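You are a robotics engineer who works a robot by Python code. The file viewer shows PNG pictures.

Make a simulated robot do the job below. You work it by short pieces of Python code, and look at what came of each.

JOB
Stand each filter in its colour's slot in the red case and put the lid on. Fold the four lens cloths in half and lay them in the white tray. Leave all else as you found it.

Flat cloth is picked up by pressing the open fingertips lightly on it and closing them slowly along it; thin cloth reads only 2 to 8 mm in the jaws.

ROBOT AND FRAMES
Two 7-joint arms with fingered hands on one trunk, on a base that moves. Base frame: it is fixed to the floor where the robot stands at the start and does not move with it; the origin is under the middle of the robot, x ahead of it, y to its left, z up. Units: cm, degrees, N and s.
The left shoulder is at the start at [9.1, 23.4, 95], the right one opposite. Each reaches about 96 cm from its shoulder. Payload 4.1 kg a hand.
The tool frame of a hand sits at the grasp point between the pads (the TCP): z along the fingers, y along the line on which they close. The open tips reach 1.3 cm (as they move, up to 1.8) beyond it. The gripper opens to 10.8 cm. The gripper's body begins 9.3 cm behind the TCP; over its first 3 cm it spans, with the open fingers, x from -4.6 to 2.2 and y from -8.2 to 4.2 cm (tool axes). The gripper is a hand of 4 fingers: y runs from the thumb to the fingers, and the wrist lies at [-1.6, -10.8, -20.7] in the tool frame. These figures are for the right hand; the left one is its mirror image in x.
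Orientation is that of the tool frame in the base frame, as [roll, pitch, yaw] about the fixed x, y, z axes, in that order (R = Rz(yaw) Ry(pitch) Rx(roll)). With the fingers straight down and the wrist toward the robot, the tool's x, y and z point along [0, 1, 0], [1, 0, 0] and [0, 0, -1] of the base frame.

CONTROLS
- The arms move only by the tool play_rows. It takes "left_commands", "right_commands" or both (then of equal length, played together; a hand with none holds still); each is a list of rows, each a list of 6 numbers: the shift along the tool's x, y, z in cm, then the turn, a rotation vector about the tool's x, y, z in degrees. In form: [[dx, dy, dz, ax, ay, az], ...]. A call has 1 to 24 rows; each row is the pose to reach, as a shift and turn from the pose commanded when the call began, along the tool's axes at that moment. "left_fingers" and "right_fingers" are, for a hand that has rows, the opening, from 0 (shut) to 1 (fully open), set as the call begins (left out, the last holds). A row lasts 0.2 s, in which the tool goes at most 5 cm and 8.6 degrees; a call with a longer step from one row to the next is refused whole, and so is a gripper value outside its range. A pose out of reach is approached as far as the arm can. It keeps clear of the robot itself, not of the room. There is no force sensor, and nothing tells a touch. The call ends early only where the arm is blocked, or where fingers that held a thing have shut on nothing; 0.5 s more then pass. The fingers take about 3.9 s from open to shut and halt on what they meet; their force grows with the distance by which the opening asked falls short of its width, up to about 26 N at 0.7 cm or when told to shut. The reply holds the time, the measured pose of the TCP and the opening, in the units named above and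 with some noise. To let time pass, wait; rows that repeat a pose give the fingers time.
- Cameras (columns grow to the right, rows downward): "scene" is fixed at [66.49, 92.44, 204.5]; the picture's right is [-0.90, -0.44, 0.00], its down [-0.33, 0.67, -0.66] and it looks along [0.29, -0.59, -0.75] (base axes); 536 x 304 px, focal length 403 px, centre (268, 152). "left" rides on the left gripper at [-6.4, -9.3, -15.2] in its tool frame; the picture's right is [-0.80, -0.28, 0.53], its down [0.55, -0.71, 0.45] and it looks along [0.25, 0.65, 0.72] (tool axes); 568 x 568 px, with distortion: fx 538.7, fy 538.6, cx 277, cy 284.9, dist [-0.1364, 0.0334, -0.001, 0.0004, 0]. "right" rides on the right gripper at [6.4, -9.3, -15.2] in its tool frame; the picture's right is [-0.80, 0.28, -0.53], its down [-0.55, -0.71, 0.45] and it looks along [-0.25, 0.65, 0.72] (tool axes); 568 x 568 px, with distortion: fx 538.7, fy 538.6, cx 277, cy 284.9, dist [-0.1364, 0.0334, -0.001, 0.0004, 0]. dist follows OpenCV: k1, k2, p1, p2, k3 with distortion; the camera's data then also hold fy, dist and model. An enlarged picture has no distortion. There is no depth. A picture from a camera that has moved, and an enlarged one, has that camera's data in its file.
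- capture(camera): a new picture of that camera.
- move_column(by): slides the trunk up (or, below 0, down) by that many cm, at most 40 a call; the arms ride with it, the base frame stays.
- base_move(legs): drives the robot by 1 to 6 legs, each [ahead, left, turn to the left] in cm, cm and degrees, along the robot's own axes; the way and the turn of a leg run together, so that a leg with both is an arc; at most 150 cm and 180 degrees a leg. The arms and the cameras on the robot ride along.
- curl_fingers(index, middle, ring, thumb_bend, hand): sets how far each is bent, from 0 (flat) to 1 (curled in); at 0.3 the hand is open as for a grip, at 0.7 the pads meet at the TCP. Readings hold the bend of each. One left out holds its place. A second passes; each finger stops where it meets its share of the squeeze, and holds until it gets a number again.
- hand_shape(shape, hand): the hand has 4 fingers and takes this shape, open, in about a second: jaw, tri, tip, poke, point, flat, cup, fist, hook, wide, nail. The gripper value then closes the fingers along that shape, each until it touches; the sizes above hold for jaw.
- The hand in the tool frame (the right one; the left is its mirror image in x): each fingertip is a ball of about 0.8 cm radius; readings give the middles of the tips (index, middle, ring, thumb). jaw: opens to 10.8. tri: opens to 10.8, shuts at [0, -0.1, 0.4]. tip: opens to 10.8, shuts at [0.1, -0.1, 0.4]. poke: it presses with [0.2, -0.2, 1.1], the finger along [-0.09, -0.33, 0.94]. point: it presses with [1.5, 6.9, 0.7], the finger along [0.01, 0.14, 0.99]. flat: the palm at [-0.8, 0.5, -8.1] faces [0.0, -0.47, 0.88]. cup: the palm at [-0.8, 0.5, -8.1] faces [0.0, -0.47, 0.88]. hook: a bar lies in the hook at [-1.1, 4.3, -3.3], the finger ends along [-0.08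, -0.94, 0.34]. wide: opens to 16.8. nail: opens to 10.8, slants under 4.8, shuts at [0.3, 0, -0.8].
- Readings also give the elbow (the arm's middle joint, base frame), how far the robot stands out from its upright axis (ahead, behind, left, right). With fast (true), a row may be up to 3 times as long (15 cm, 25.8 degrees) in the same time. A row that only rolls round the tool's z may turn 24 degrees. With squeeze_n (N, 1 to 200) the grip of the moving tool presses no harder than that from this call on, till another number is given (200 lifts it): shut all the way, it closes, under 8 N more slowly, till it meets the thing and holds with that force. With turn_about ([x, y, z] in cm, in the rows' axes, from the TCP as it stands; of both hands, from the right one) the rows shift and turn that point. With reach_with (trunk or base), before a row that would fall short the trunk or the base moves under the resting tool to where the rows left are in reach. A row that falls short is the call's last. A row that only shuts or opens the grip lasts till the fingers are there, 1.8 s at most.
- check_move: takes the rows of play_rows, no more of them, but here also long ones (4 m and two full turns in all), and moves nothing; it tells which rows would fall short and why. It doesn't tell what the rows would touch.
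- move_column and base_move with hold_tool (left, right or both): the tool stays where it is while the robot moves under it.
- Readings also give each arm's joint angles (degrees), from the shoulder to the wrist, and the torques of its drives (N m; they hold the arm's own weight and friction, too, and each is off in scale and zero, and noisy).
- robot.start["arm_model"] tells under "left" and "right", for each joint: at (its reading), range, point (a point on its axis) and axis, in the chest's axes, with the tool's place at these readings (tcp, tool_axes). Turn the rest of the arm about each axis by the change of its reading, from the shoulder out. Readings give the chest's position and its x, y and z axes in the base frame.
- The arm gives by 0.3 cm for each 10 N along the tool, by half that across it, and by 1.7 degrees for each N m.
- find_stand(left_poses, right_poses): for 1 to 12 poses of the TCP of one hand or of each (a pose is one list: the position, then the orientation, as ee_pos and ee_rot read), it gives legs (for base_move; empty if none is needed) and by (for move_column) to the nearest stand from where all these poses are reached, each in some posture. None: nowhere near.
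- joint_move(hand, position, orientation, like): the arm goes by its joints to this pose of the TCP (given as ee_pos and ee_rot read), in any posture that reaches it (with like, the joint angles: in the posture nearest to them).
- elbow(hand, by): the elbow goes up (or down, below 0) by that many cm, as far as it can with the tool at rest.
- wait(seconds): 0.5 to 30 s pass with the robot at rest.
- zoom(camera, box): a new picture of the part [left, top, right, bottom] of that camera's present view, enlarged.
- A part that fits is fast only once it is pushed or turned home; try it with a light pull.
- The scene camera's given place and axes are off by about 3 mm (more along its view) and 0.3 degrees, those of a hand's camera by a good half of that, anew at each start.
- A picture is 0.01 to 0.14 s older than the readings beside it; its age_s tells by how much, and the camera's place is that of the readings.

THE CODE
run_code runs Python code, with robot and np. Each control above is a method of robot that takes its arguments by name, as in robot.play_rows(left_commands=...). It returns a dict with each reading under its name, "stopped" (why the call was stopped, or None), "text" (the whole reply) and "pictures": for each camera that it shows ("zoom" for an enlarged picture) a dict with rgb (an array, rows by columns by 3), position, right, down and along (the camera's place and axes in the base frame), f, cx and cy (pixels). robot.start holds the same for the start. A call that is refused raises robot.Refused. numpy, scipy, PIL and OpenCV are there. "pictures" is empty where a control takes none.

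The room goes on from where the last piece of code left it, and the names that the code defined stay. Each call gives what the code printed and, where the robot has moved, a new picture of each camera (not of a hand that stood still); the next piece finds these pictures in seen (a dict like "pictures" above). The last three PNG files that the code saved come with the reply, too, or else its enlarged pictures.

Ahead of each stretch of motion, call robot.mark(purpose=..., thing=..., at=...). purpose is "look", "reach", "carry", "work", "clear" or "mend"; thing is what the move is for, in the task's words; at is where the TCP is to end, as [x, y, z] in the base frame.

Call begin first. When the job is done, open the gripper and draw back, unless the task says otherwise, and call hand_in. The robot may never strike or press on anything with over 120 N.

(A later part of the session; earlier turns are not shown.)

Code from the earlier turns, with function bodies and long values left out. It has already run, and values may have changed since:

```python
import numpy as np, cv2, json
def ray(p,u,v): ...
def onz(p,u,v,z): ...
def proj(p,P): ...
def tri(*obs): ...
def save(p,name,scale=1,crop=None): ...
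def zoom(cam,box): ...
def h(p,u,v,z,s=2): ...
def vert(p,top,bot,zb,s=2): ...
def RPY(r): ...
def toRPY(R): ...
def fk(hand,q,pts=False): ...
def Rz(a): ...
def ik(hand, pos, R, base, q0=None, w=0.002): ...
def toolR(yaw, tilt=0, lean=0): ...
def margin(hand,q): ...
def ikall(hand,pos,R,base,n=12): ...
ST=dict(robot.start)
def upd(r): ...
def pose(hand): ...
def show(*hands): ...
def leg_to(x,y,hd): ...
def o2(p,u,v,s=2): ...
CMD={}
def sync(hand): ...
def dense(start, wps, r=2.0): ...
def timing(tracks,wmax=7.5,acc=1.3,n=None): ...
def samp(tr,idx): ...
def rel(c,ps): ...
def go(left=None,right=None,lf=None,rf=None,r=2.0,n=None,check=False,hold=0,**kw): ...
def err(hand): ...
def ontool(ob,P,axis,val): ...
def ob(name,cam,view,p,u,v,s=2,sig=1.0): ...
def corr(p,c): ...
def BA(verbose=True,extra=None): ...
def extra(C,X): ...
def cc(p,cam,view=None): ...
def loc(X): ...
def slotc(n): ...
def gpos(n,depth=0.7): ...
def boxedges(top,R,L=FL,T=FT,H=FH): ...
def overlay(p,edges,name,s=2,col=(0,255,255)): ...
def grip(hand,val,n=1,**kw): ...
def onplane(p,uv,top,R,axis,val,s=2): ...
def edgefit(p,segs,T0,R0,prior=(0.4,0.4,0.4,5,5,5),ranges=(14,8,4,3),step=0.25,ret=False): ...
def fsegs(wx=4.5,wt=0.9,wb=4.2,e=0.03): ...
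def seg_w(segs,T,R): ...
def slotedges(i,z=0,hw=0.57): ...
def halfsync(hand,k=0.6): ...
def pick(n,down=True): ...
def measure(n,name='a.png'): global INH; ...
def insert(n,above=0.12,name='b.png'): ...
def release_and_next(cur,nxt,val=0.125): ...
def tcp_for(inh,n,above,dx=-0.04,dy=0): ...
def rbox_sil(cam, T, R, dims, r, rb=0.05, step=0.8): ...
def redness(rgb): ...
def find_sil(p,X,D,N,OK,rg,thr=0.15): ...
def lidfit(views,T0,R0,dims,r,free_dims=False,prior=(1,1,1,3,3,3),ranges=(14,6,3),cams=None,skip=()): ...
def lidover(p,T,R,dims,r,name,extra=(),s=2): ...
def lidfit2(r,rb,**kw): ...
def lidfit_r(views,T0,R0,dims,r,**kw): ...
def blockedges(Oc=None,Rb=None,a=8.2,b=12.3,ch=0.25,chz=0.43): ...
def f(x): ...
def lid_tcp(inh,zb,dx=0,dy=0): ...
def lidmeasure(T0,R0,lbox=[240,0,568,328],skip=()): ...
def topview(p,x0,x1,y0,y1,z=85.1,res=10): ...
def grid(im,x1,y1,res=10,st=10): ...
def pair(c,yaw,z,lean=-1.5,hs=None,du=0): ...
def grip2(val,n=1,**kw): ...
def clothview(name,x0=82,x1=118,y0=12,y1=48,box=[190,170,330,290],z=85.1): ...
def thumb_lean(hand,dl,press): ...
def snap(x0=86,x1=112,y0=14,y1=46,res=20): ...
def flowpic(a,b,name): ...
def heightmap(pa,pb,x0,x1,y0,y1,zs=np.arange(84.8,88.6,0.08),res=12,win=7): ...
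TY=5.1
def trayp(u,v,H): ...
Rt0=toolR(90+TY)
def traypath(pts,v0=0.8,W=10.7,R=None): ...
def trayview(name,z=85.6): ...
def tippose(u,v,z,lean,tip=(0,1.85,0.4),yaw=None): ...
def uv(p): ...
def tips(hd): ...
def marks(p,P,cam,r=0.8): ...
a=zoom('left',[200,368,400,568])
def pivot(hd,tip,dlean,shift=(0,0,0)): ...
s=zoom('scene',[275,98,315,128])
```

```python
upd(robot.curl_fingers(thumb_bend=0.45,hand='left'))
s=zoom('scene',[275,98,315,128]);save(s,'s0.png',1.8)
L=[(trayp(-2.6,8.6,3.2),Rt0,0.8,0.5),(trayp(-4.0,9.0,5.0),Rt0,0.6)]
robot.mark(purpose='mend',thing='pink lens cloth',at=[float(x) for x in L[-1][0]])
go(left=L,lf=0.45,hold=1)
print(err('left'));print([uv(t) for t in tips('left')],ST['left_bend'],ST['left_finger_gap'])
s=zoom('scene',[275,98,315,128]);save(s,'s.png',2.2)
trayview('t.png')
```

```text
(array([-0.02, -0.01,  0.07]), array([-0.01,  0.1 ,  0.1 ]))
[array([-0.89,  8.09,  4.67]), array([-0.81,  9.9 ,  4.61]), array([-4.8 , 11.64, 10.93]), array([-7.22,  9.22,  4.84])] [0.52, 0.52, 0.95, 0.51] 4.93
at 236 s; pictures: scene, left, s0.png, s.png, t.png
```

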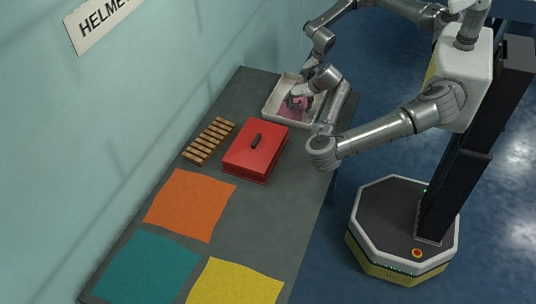

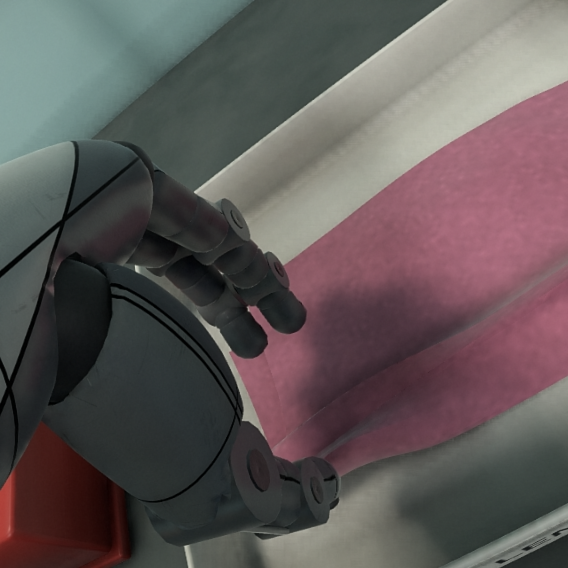

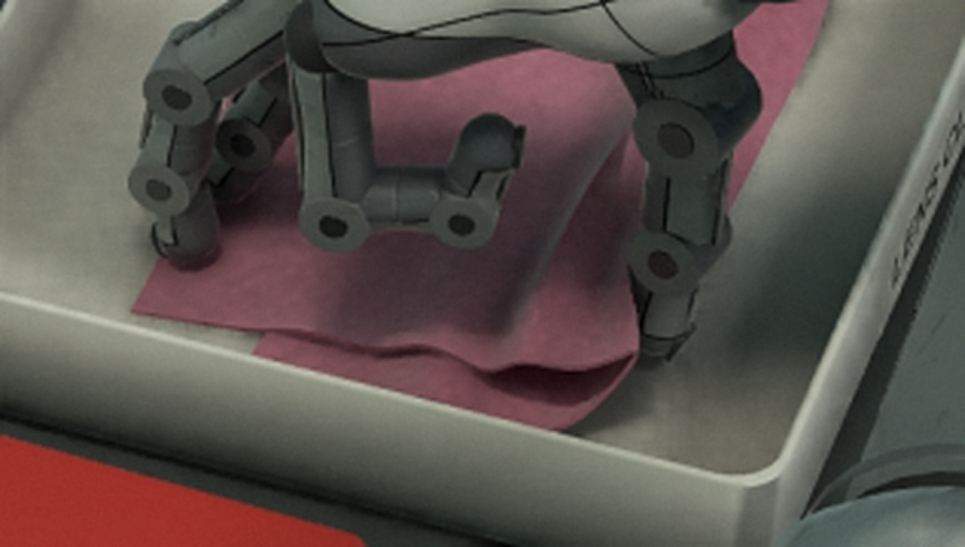

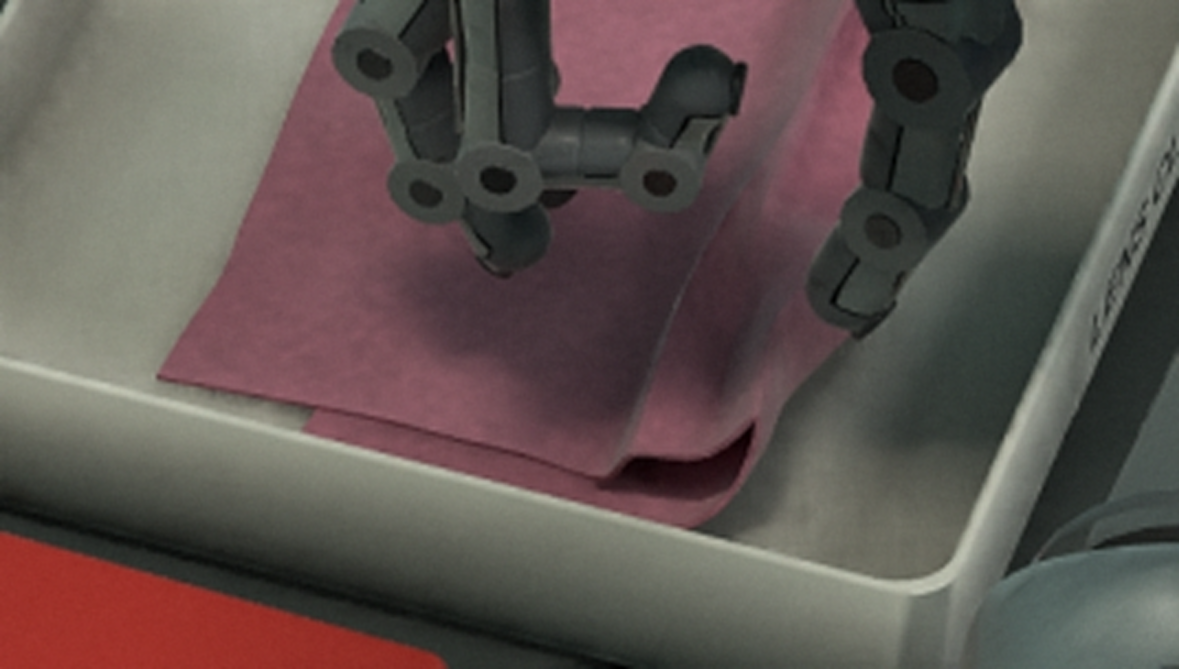

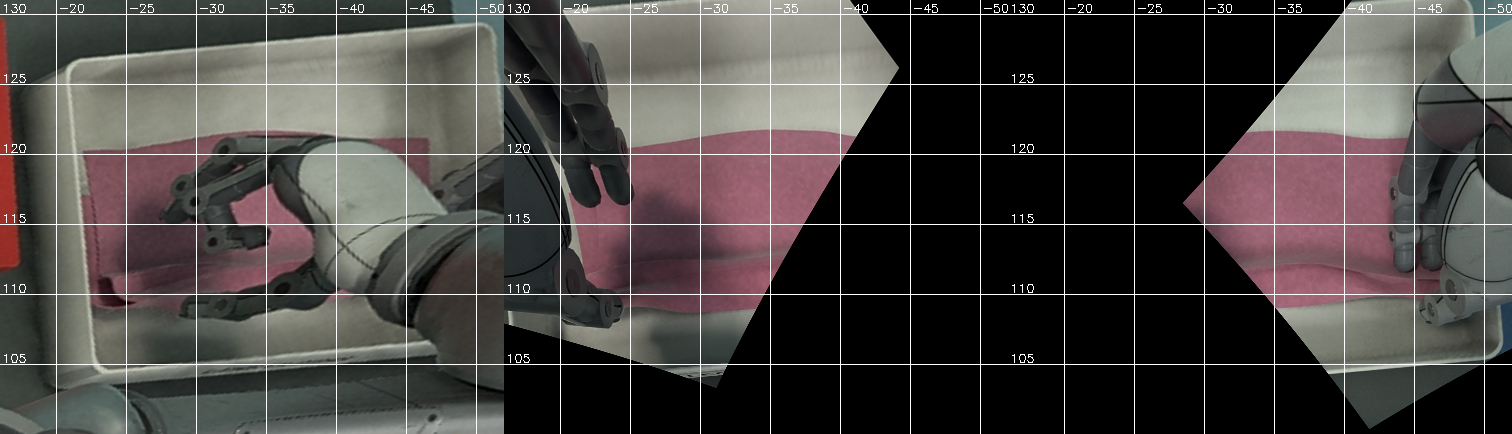

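```python
R10=toolR(90+TY,0,10)
L=[(trayp(-4.5,10.3,3.4),R10,0.7,0.4),(trayp(-4.55,10.3,2.0),R10,0.4)]
robot.mark(purpose='mend',thing='pink lens cloth',at=[float(x) for x in L[-1][0]])
go(left=L,lf=0.34)
print(err('left'));print([uv(t) for t in tips('left')],ST['left_finger_gap'])
s=zoom('scene',[275,98,315,128]);save(s,'s0.png',1.8)
r=upd(robot.play_rows(left_commands=[[0.0]*6]*2,left_fingers=0.0,squeeze_n=20));print(r['stopped'])
print(err('left'));print([uv(t) for t in tips('left')],ST['left_finger_gap'],ST['left_fingertips'])
s=zoom('scene',[275,98,315,128]);save(s,'s.png',1.8)
save(zoom('left',[180,240,460,520]),'l.png',1.3)
```

```text
(array([ 0.02, -0.02,  0.04]), array([ 0.23, -0.28, -0.1 ]))
[array([-2.01,  9.36,  1.23]), array([-1.95, 11.13,  1.22]), array([-4.37, 13.01,  8.07]), array([-7.16, 10.47,  2.19])] 3.71
None
(array([ 0.01, -0.02,  0.05]), array([ 0.23, -0.28, -0.1 ]))
[array([-4.61,  9.03,  1.6 ]), array([-4.49, 11.3 ,  1.55]), array([-4.13, 12.98,  8.76]), array([-5.65, 10.2 ,  1.84])] 0.0 [[-1.25, 0.01, 0.45], [1.02, 0.14, 0.49], [2.73, -0.72, -6.67], [-0.08, -1.05, 0.39]]
at 241 s; pictures: scene, left, s0.png, s.png, l.png
```

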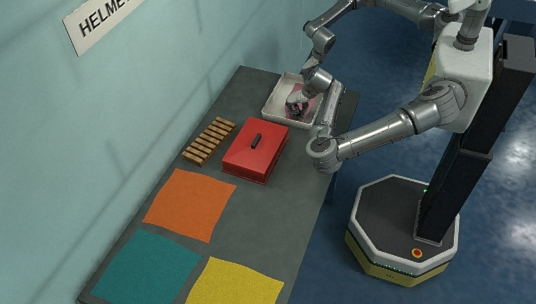

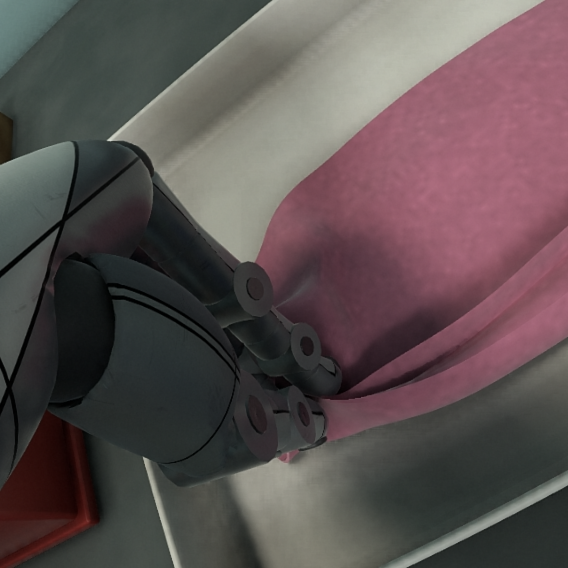

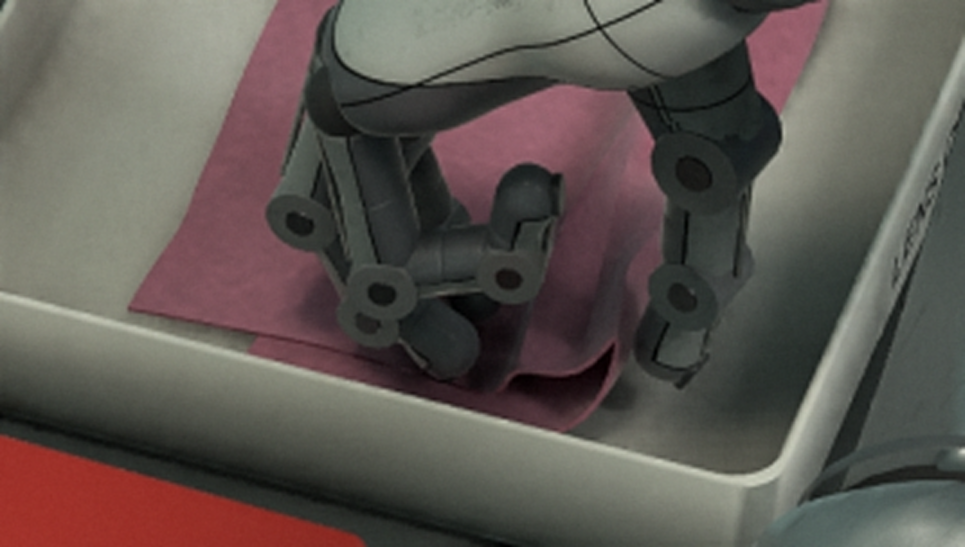

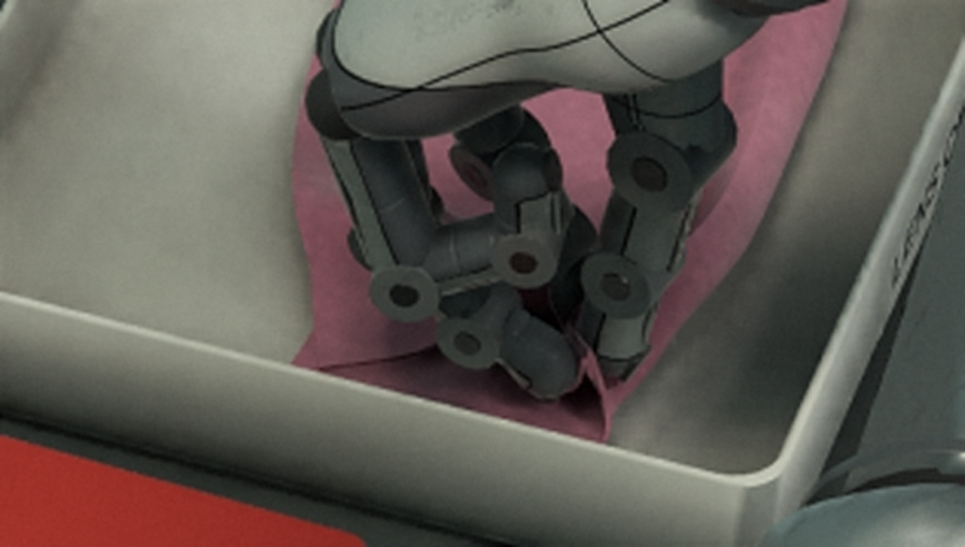

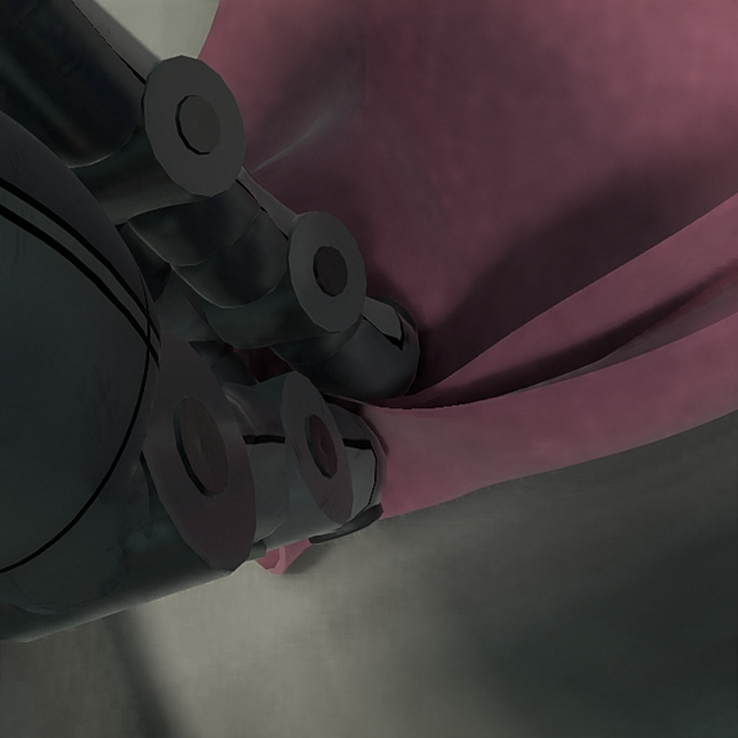

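```python
trayview('t.png')
s=zoom('scene',[280,102,310,124]);save(s,'s.png',2.5)
save(zoom('left',[130,120,430,420]),'l.png',1.5)
```

```text
at 241 s; pictures: t.png, s.png, l.png
```

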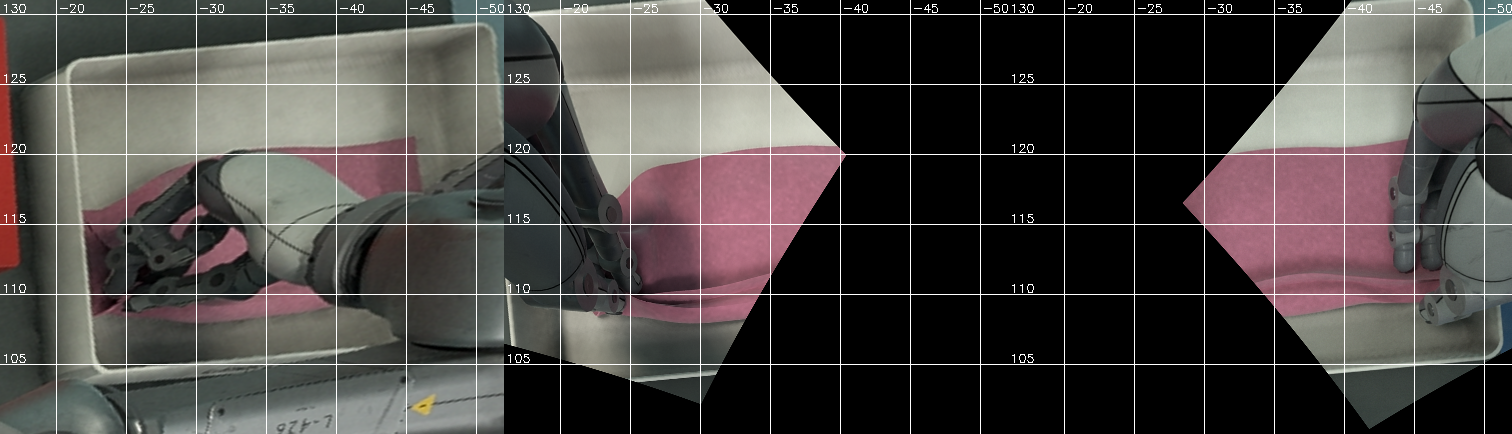

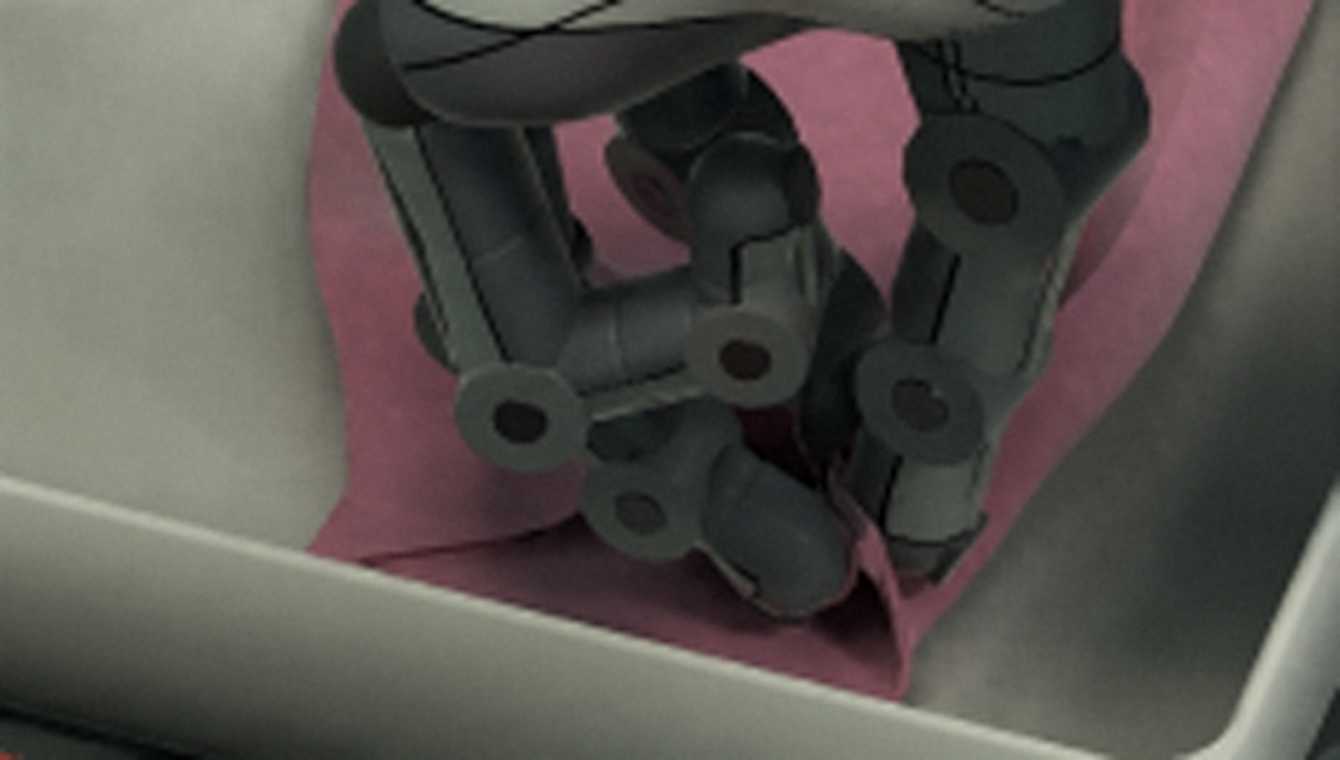

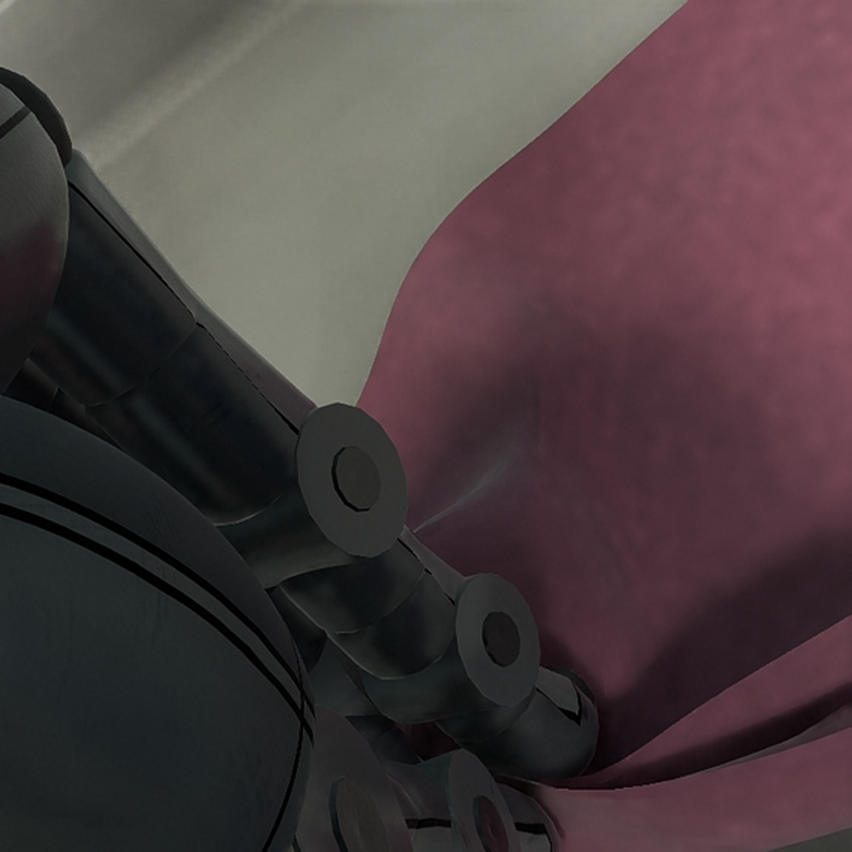

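```python
L=[(trayp(-4.2,10.5,3.5),R10,0.7,0.5),(trayp(-1.5,10.8,7.5),Rt0,1.2)]
robot.mark(purpose='mend',thing='pink lens cloth',at=[float(x) for x in L[-1][0]])
go(left=L);print(err('left'),ST['left_finger_gap'],ST['left_fingertips'])
trayview('t.png')
s=zoom('scene',[265,85,320,125]);save(s,'s.png',2.2)
```

```text
(array([ 0.01, -0.07,  0.07]), array([ 0.09,  0.11, -0.1 ])) 0.0 [[-1.25, 0.01, 0.45], [1.02, 0.14, 0.49], [2.7, -0.44, -7.07], [-0.08, -1.05, 0.39]]
at 246 s; pictures: scene, left, t.png, s.png
```

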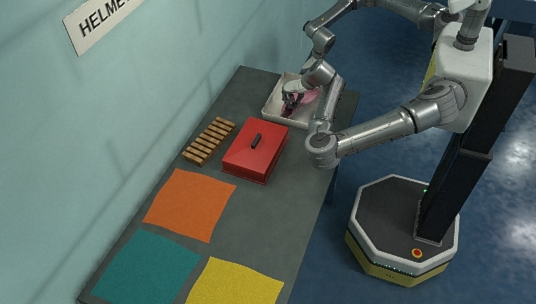

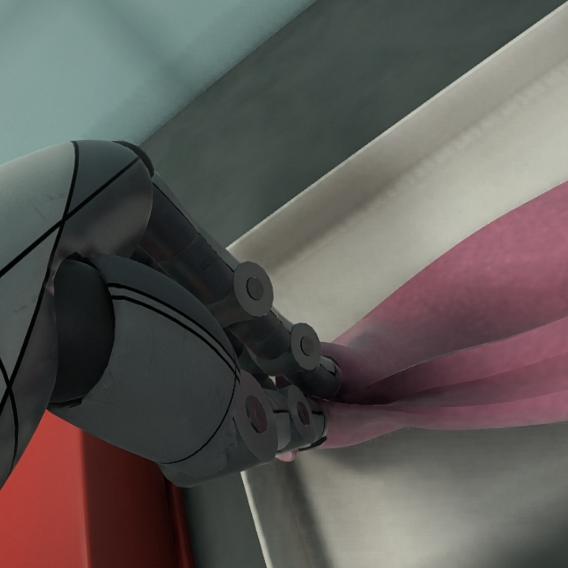

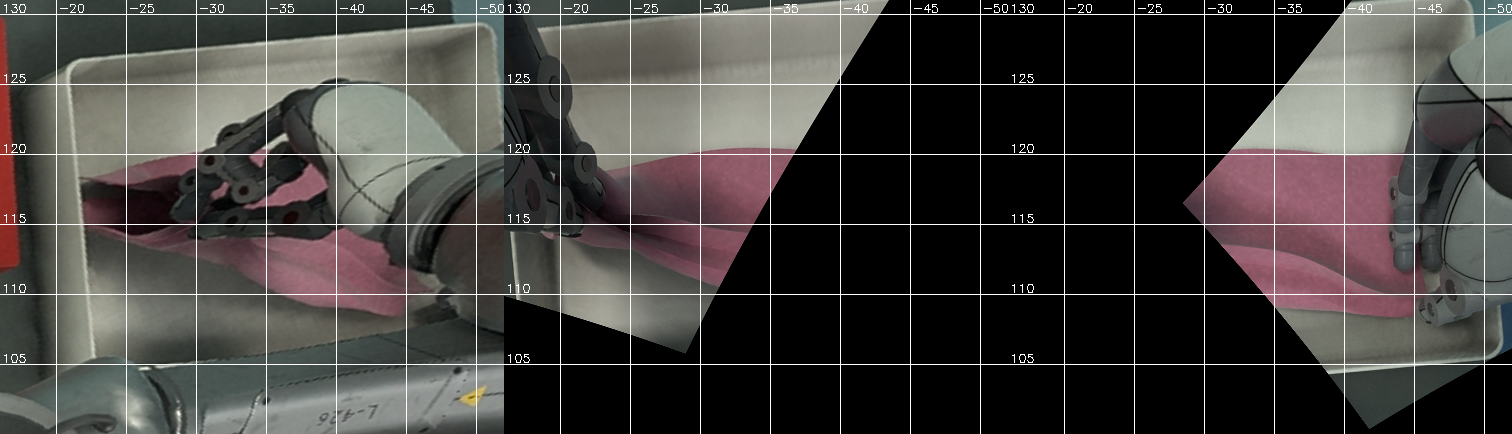

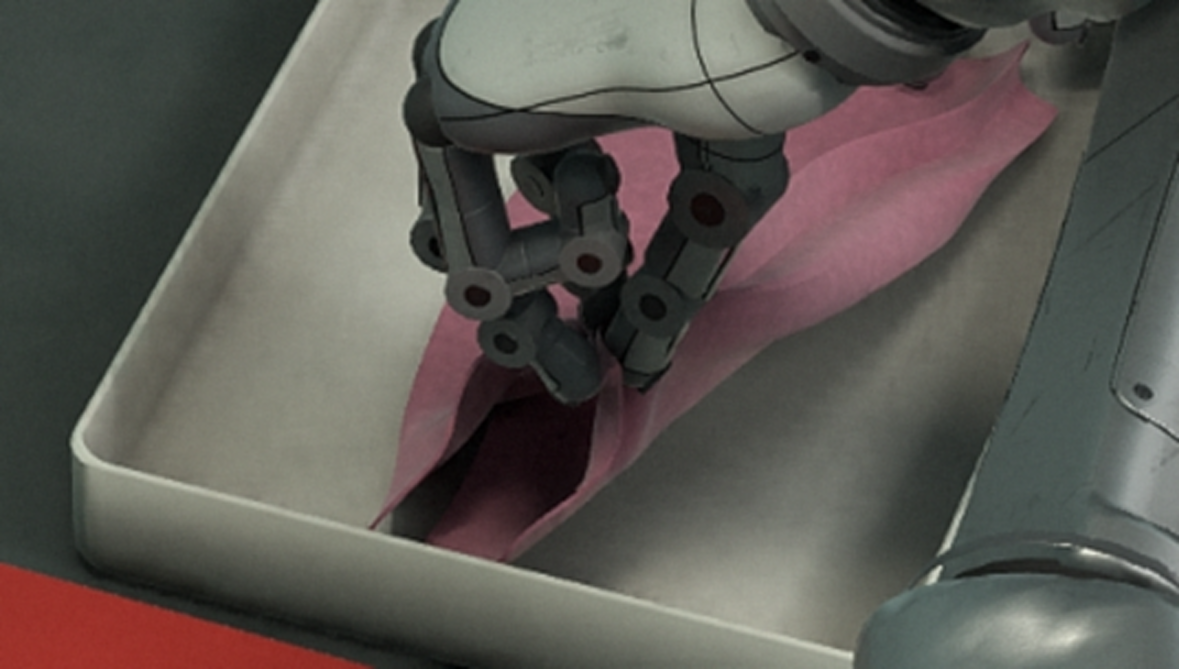

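```python
print([uv(t) for t in tips('right')])
Rr=[(*tippose(-3.6,-9.0,86.85,25),0.6,0.2),(*tippose(-3.6,-9.0,86.25,25),0.35)]
robot.mark(purpose='mend',thing='pink lens cloth',at=[float(x) for x in Rr[-1][0]])
go(right=Rr);print(err('right'))
Rr=[(*tippose(-2.2,-11.2,86.25,25),0.6)]
L=[(trayp(1.7,9.6,8.1),Rt0,0.7)]
go(left=L,right=Rr);print(err('left'),err('right'))
trayview('t.png')
s=zoom('scene',[265,85,320,125]);save(s,'s.png',2.0)
```

```text
[array([-4.29, -9.49,  1.41]), array([ -4.43, -11.28,   1.48]), array([ -4.04, -13.05,   8.35]), array([ -7.69, -10.49,   3.14])]
(array([ 0.1 , -0.06,  0.09]), array([-0.08, -0.21,  0.1 ]))
(array([-0.03, -0.11,  0.04]), array([ 0.09,  0.11, -0.1 ])) (array([0.07, 0.09, 0.15]), array([ 0.13, -0.29,  0.2 ]))
at 251 s; pictures: scene, right, left, t.png, s.png
```

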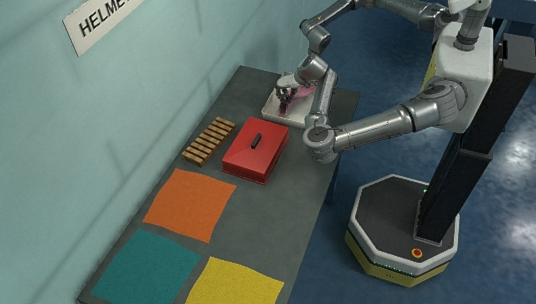

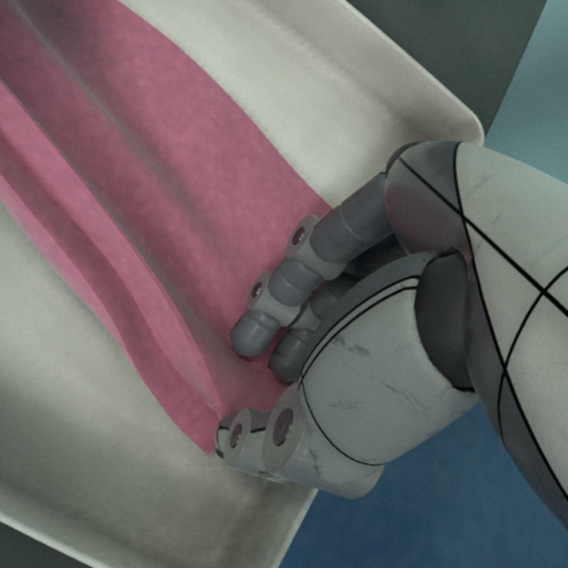

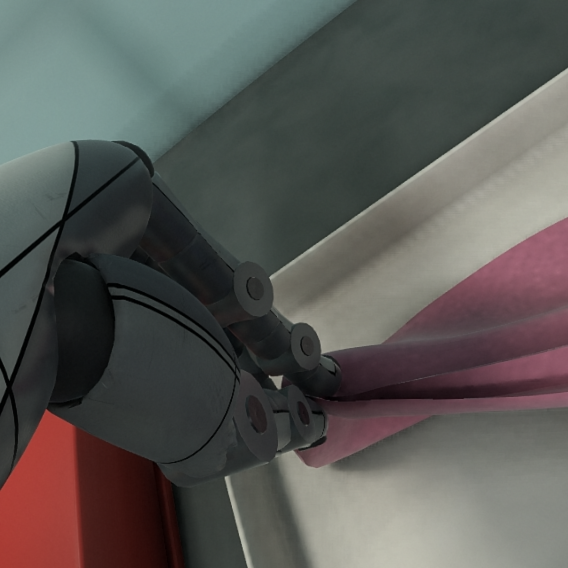

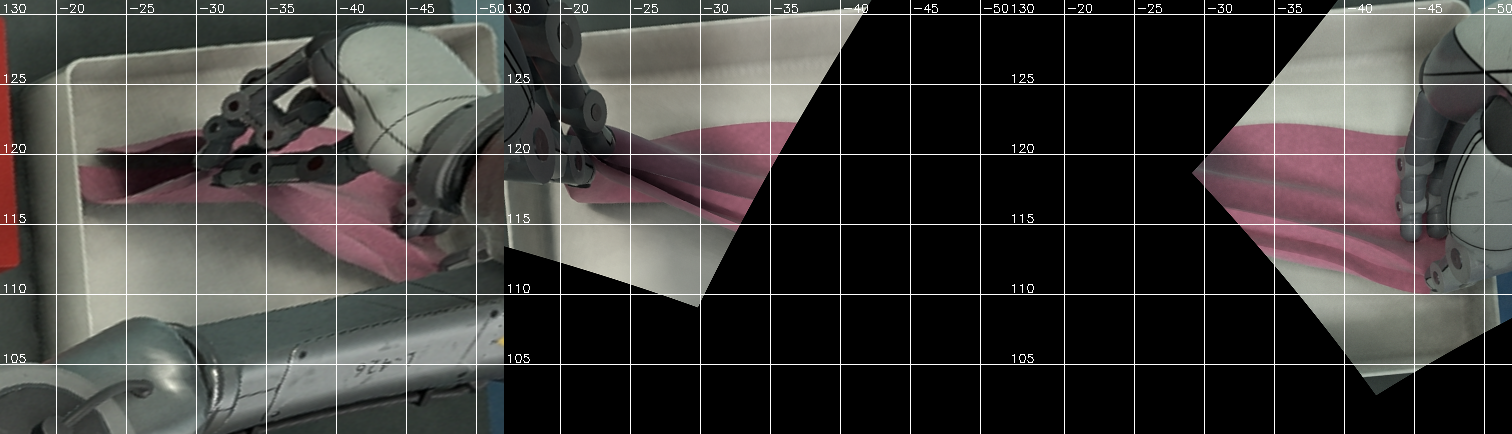

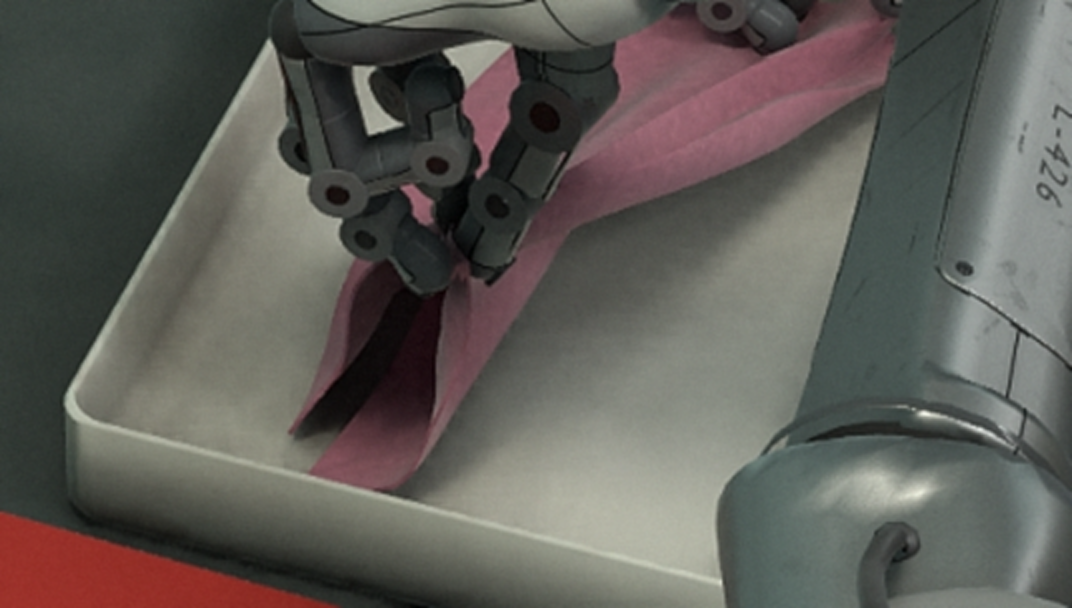

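```python
L=[(trayp(-1.2,9.9,6.0),Rt0,1.1,1.0),(trayp(-4.7,10.3,2.1),R10,1.0)]
robot.mark(purpose='mend',thing='pink lens cloth',at=[float(x) for x in L[-1][0]])
go(left=L);print(err('left'),err('right'))
trayview('t.png')
s=zoom('scene',[265,85,320,125]);save(s,'s.png',2.0)
```

```text
(array([-0.02, -0.08,  0.08]), array([ 0.01, -0.1 ,  0.  ])) (array([0.09, 0.01, 0.14]), array([ 0.03, -0.3 ,  0.1 ]))
at 253 s; pictures: scene, left, t.png, s.png
```

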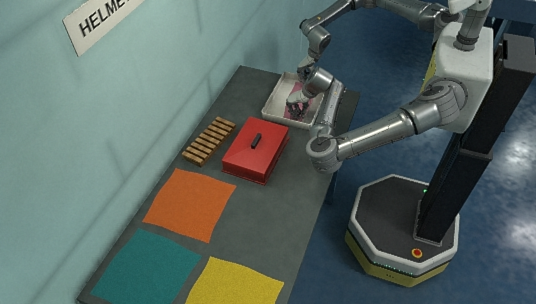

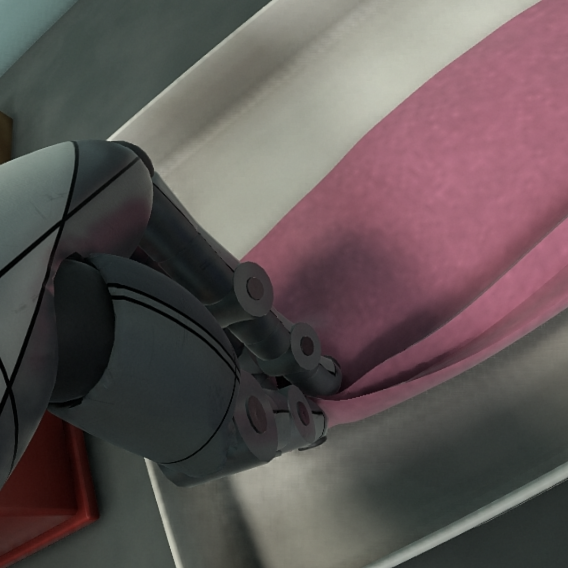

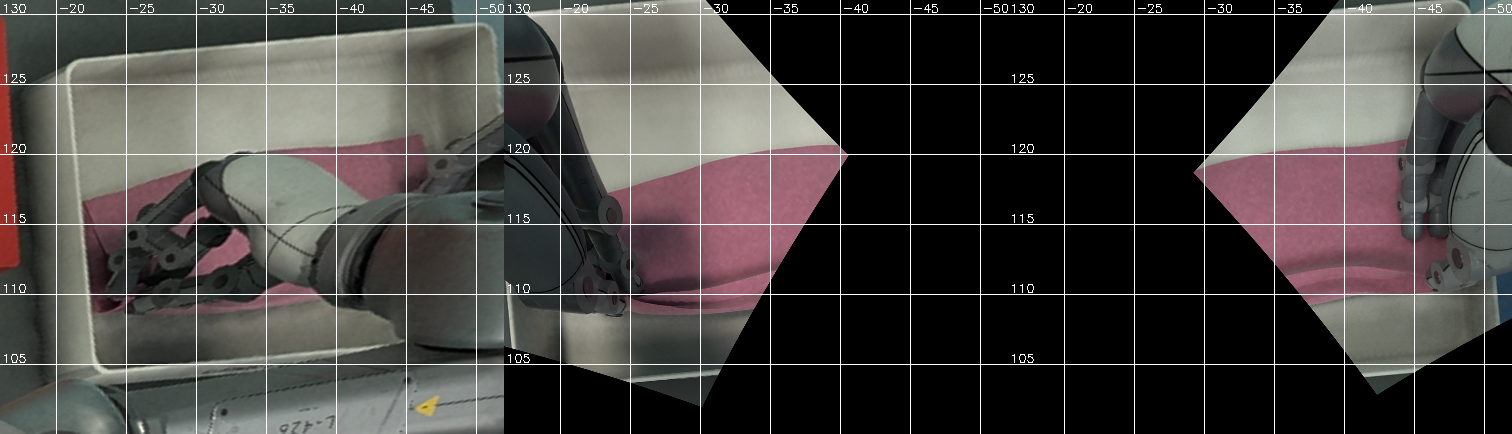

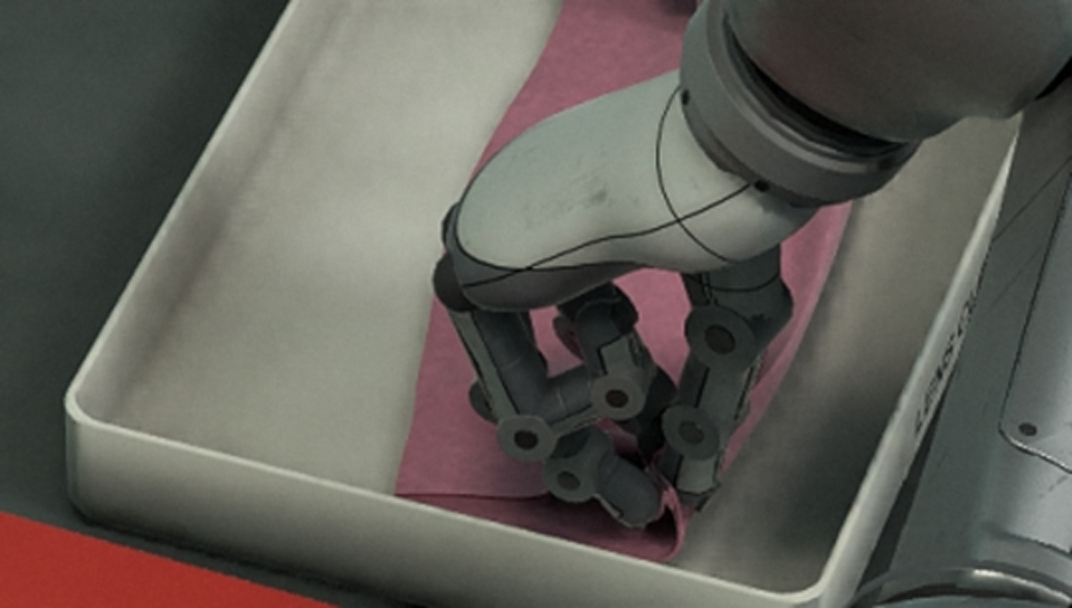

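```python
L=[(trayp(-4.5,10.2,1.8),R10,0.4,0.1),(trayp(-1.5,9.7,1.8),R10,0.7)]
robot.mark(purpose='mend',thing='pink lens cloth',at=[float(x) for x in L[-1][0]])
go(left=L);print(err('left'),err('right'))
s=zoom('scene',[265,85,320,125]);save(s,'s0.png',1.5)
r=upd(robot.play_rows(left_commands=[[0.0]*6]*2,left_fingers=0.25));print(r['stopped'])
show('left')
trayview('t.png')
s=zoom('scene',[265,85,320,125]);save(s,'s.png',2.0)
```

```text
(array([-0.01, -0.03,  0.06]), array([0.19, 0.12, 0.  ])) (array([ 0.09, -0.03,  0.14]), array([-0.06, -0.41,  0.  ]))
None
left [113.32, -24.66, 87.16] [-170.0, -0.1, 95.1] gap 2.56 tips [[-0.92, 1.97, 0.4], [0.93, 1.9, 0.32], [2.75, -0.83, -6.21], [0.06, -1.35, 0.21]] q [58.3, 43.4, -66.5, 117.5, 43.2, -88.3, 81.4] el [89.5, 6.2, 106.5]
t 257.9 base [53.74, -39.94, 5.7] chest [54.43, -39.93, 118.09]
at 258 s; pictures: scene, left, s0.png, t.png, s.png
```

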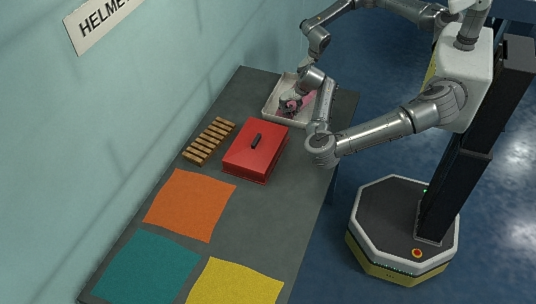

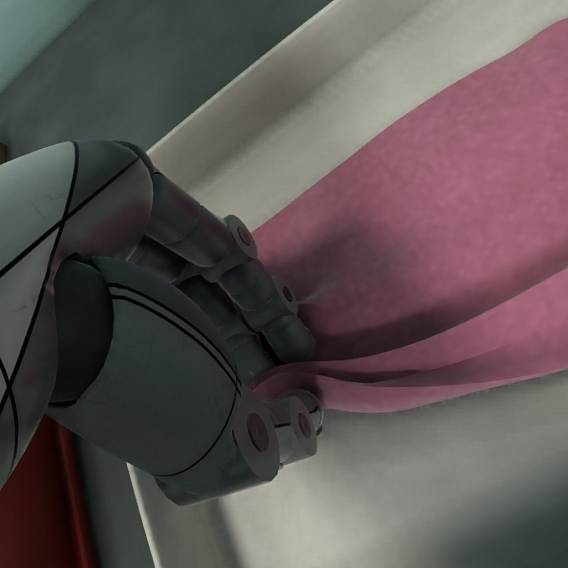

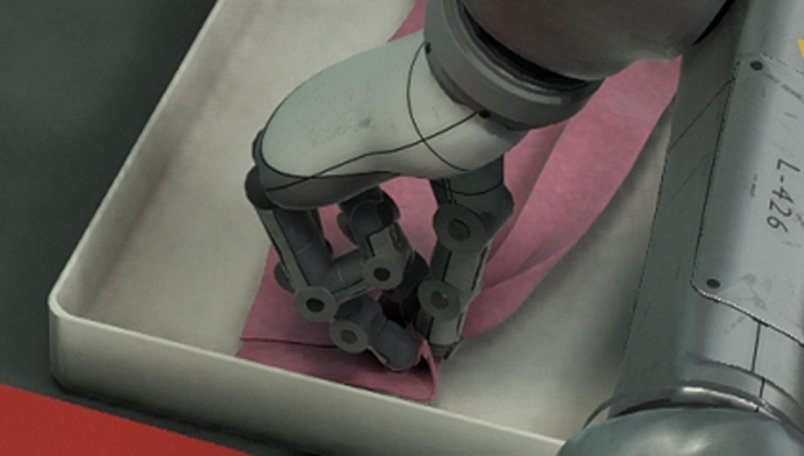

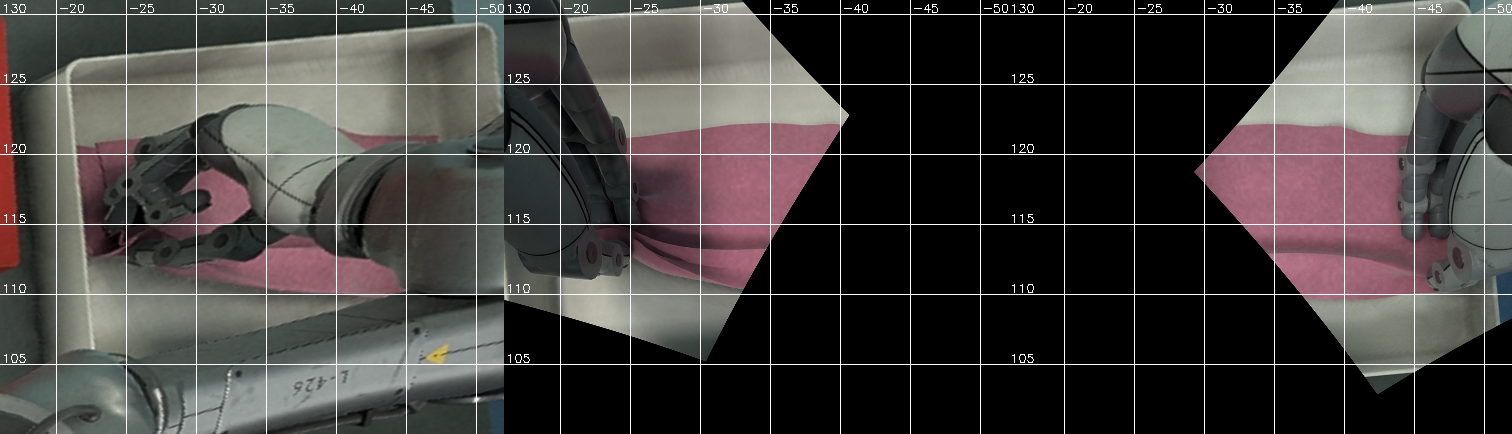

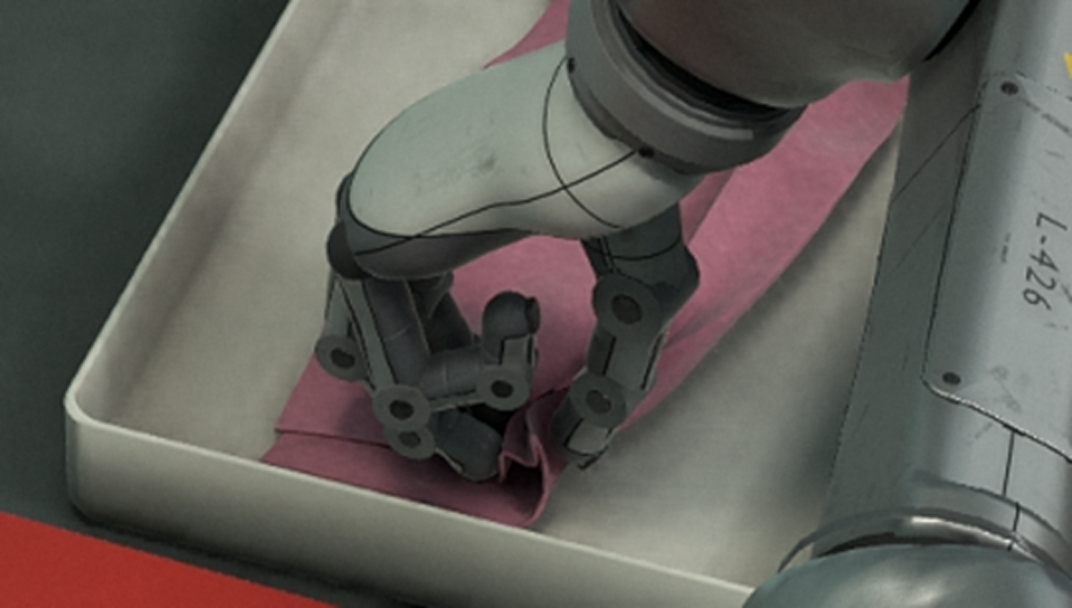

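```python
upd(robot.curl_fingers(thumb_bend=0.35,hand='left'))
upd(robot.wait(seconds=0.5))
print([uv(t) for t in tips('left')],ST['left_fingertips'])
trayview('t.png')
s=zoom('scene',[275,95,315,125]);save(s,'s.png',2.0)
```

```text
[array([0.13, 8.77, 1.14]), array([ 0.24, 10.67,  1.23]), array([-1.12, 12.34,  8.52]), array([-6.98, 10.38,  2.54])] [[-0.9, 1.76, 0.41], [1.0, 1.86, 0.3], [2.69, -0.75, -6.64], [0.72, -5.48, 0.27]]
at 260 s; pictures: scene, left, t.png, s.png
```

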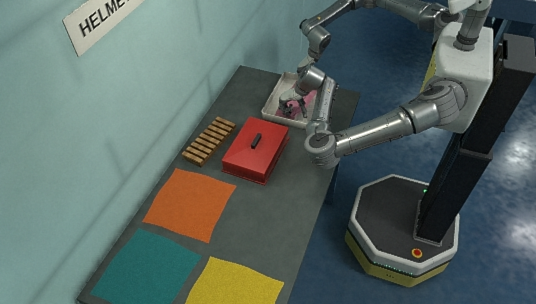

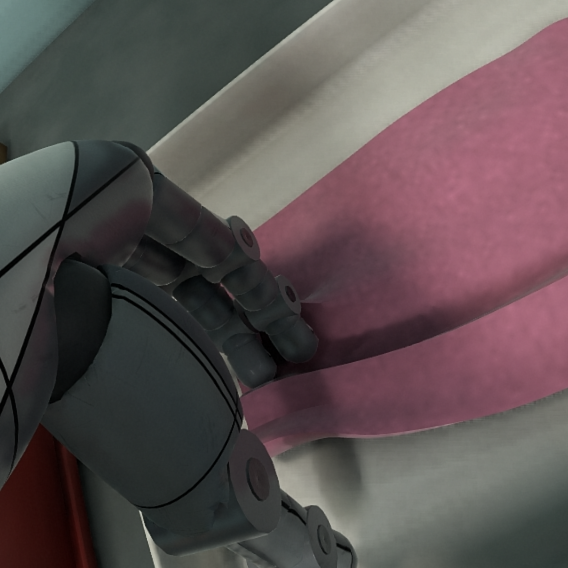

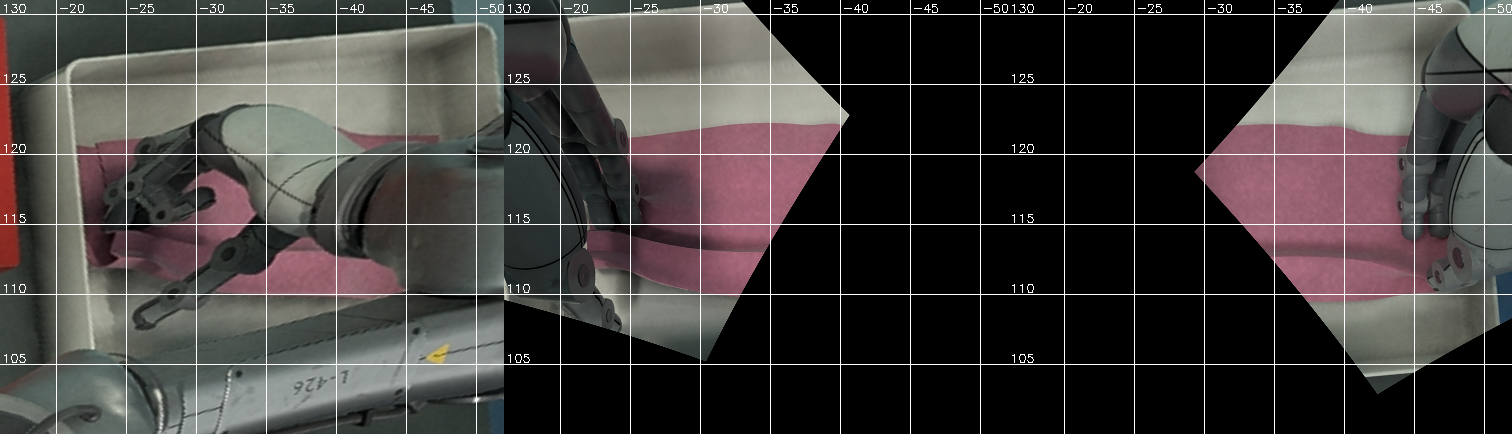

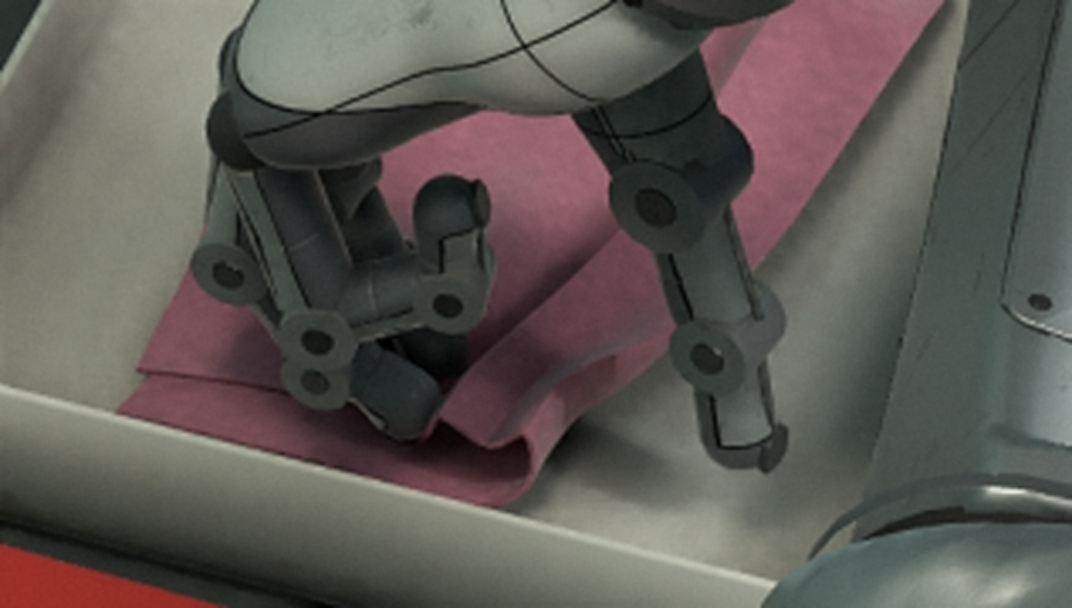

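```python
L=[(*tippose(0.1,9.5,86.95,20),0.5,0.2),(*tippose(-1.2,9.5,86.9,26),0.8,0.3),(*tippose(-5.2,9.5,86.8,26),0.9,0.5),(*tippose(-6.0,9.8,90,22),1.2,1.0),(*tippose(-4.0,10.5,97,10),1.8)]
Rr=[(*tippose(-2.3,-11.0,86.9,25),0.5,0.2),(*tippose(-3.0,-10.8,86.85,26),0.8,0.3),(*tippose(-5.6,-10.8,86.8,28),0.9,0.5),(*tippose(-6.0,-10.8,90,22),1.2,1.0),(*tippose(-4.0,-10.8,97,10),1.8)]
robot.mark(purpose='work',thing='pink lens cloth',at=[float(x) for x in L[-1][0]])
rr=go(left=L,right=Rr);show('left','right')
trayview('t.png')
s=zoom('scene',[255,70,325,130]);save(s,'s.png',2.0)
```

```text
left [109.08, -24.28, 97.8] [-170.1, -0.2, 95.3] gap 5.98 tips [[-0.9, 1.76, 0.41], [1.0, 1.86, 0.3], [2.69, -0.75, -6.64], [0.72, -5.48, 0.27]] q [65.3, 48.7, -59.0, 130.1, 55.9, -98.8, 86.6] el [90.1, 8.0, 112.4]
right [110.95, -45.51, 97.68] [-169.9, 0.2, 95.0] gap 1.98 tips [[0.89, 1.93, 0.47], [-0.92, 1.83, 0.51], [-2.63, -0.69, -5.98], [-0.11, -1.9, 0.27]] q [86.9, 56.2, -76.8, 110.4, -109.3, 77.6, -103.9] el [98.9, -80.2, 125.6]
t 263.9 base [53.74, -39.94, 5.7] chest [54.49, -39.93, 118.1]
at 264 s; pictures: scene, right, left, t.png, s.png
```

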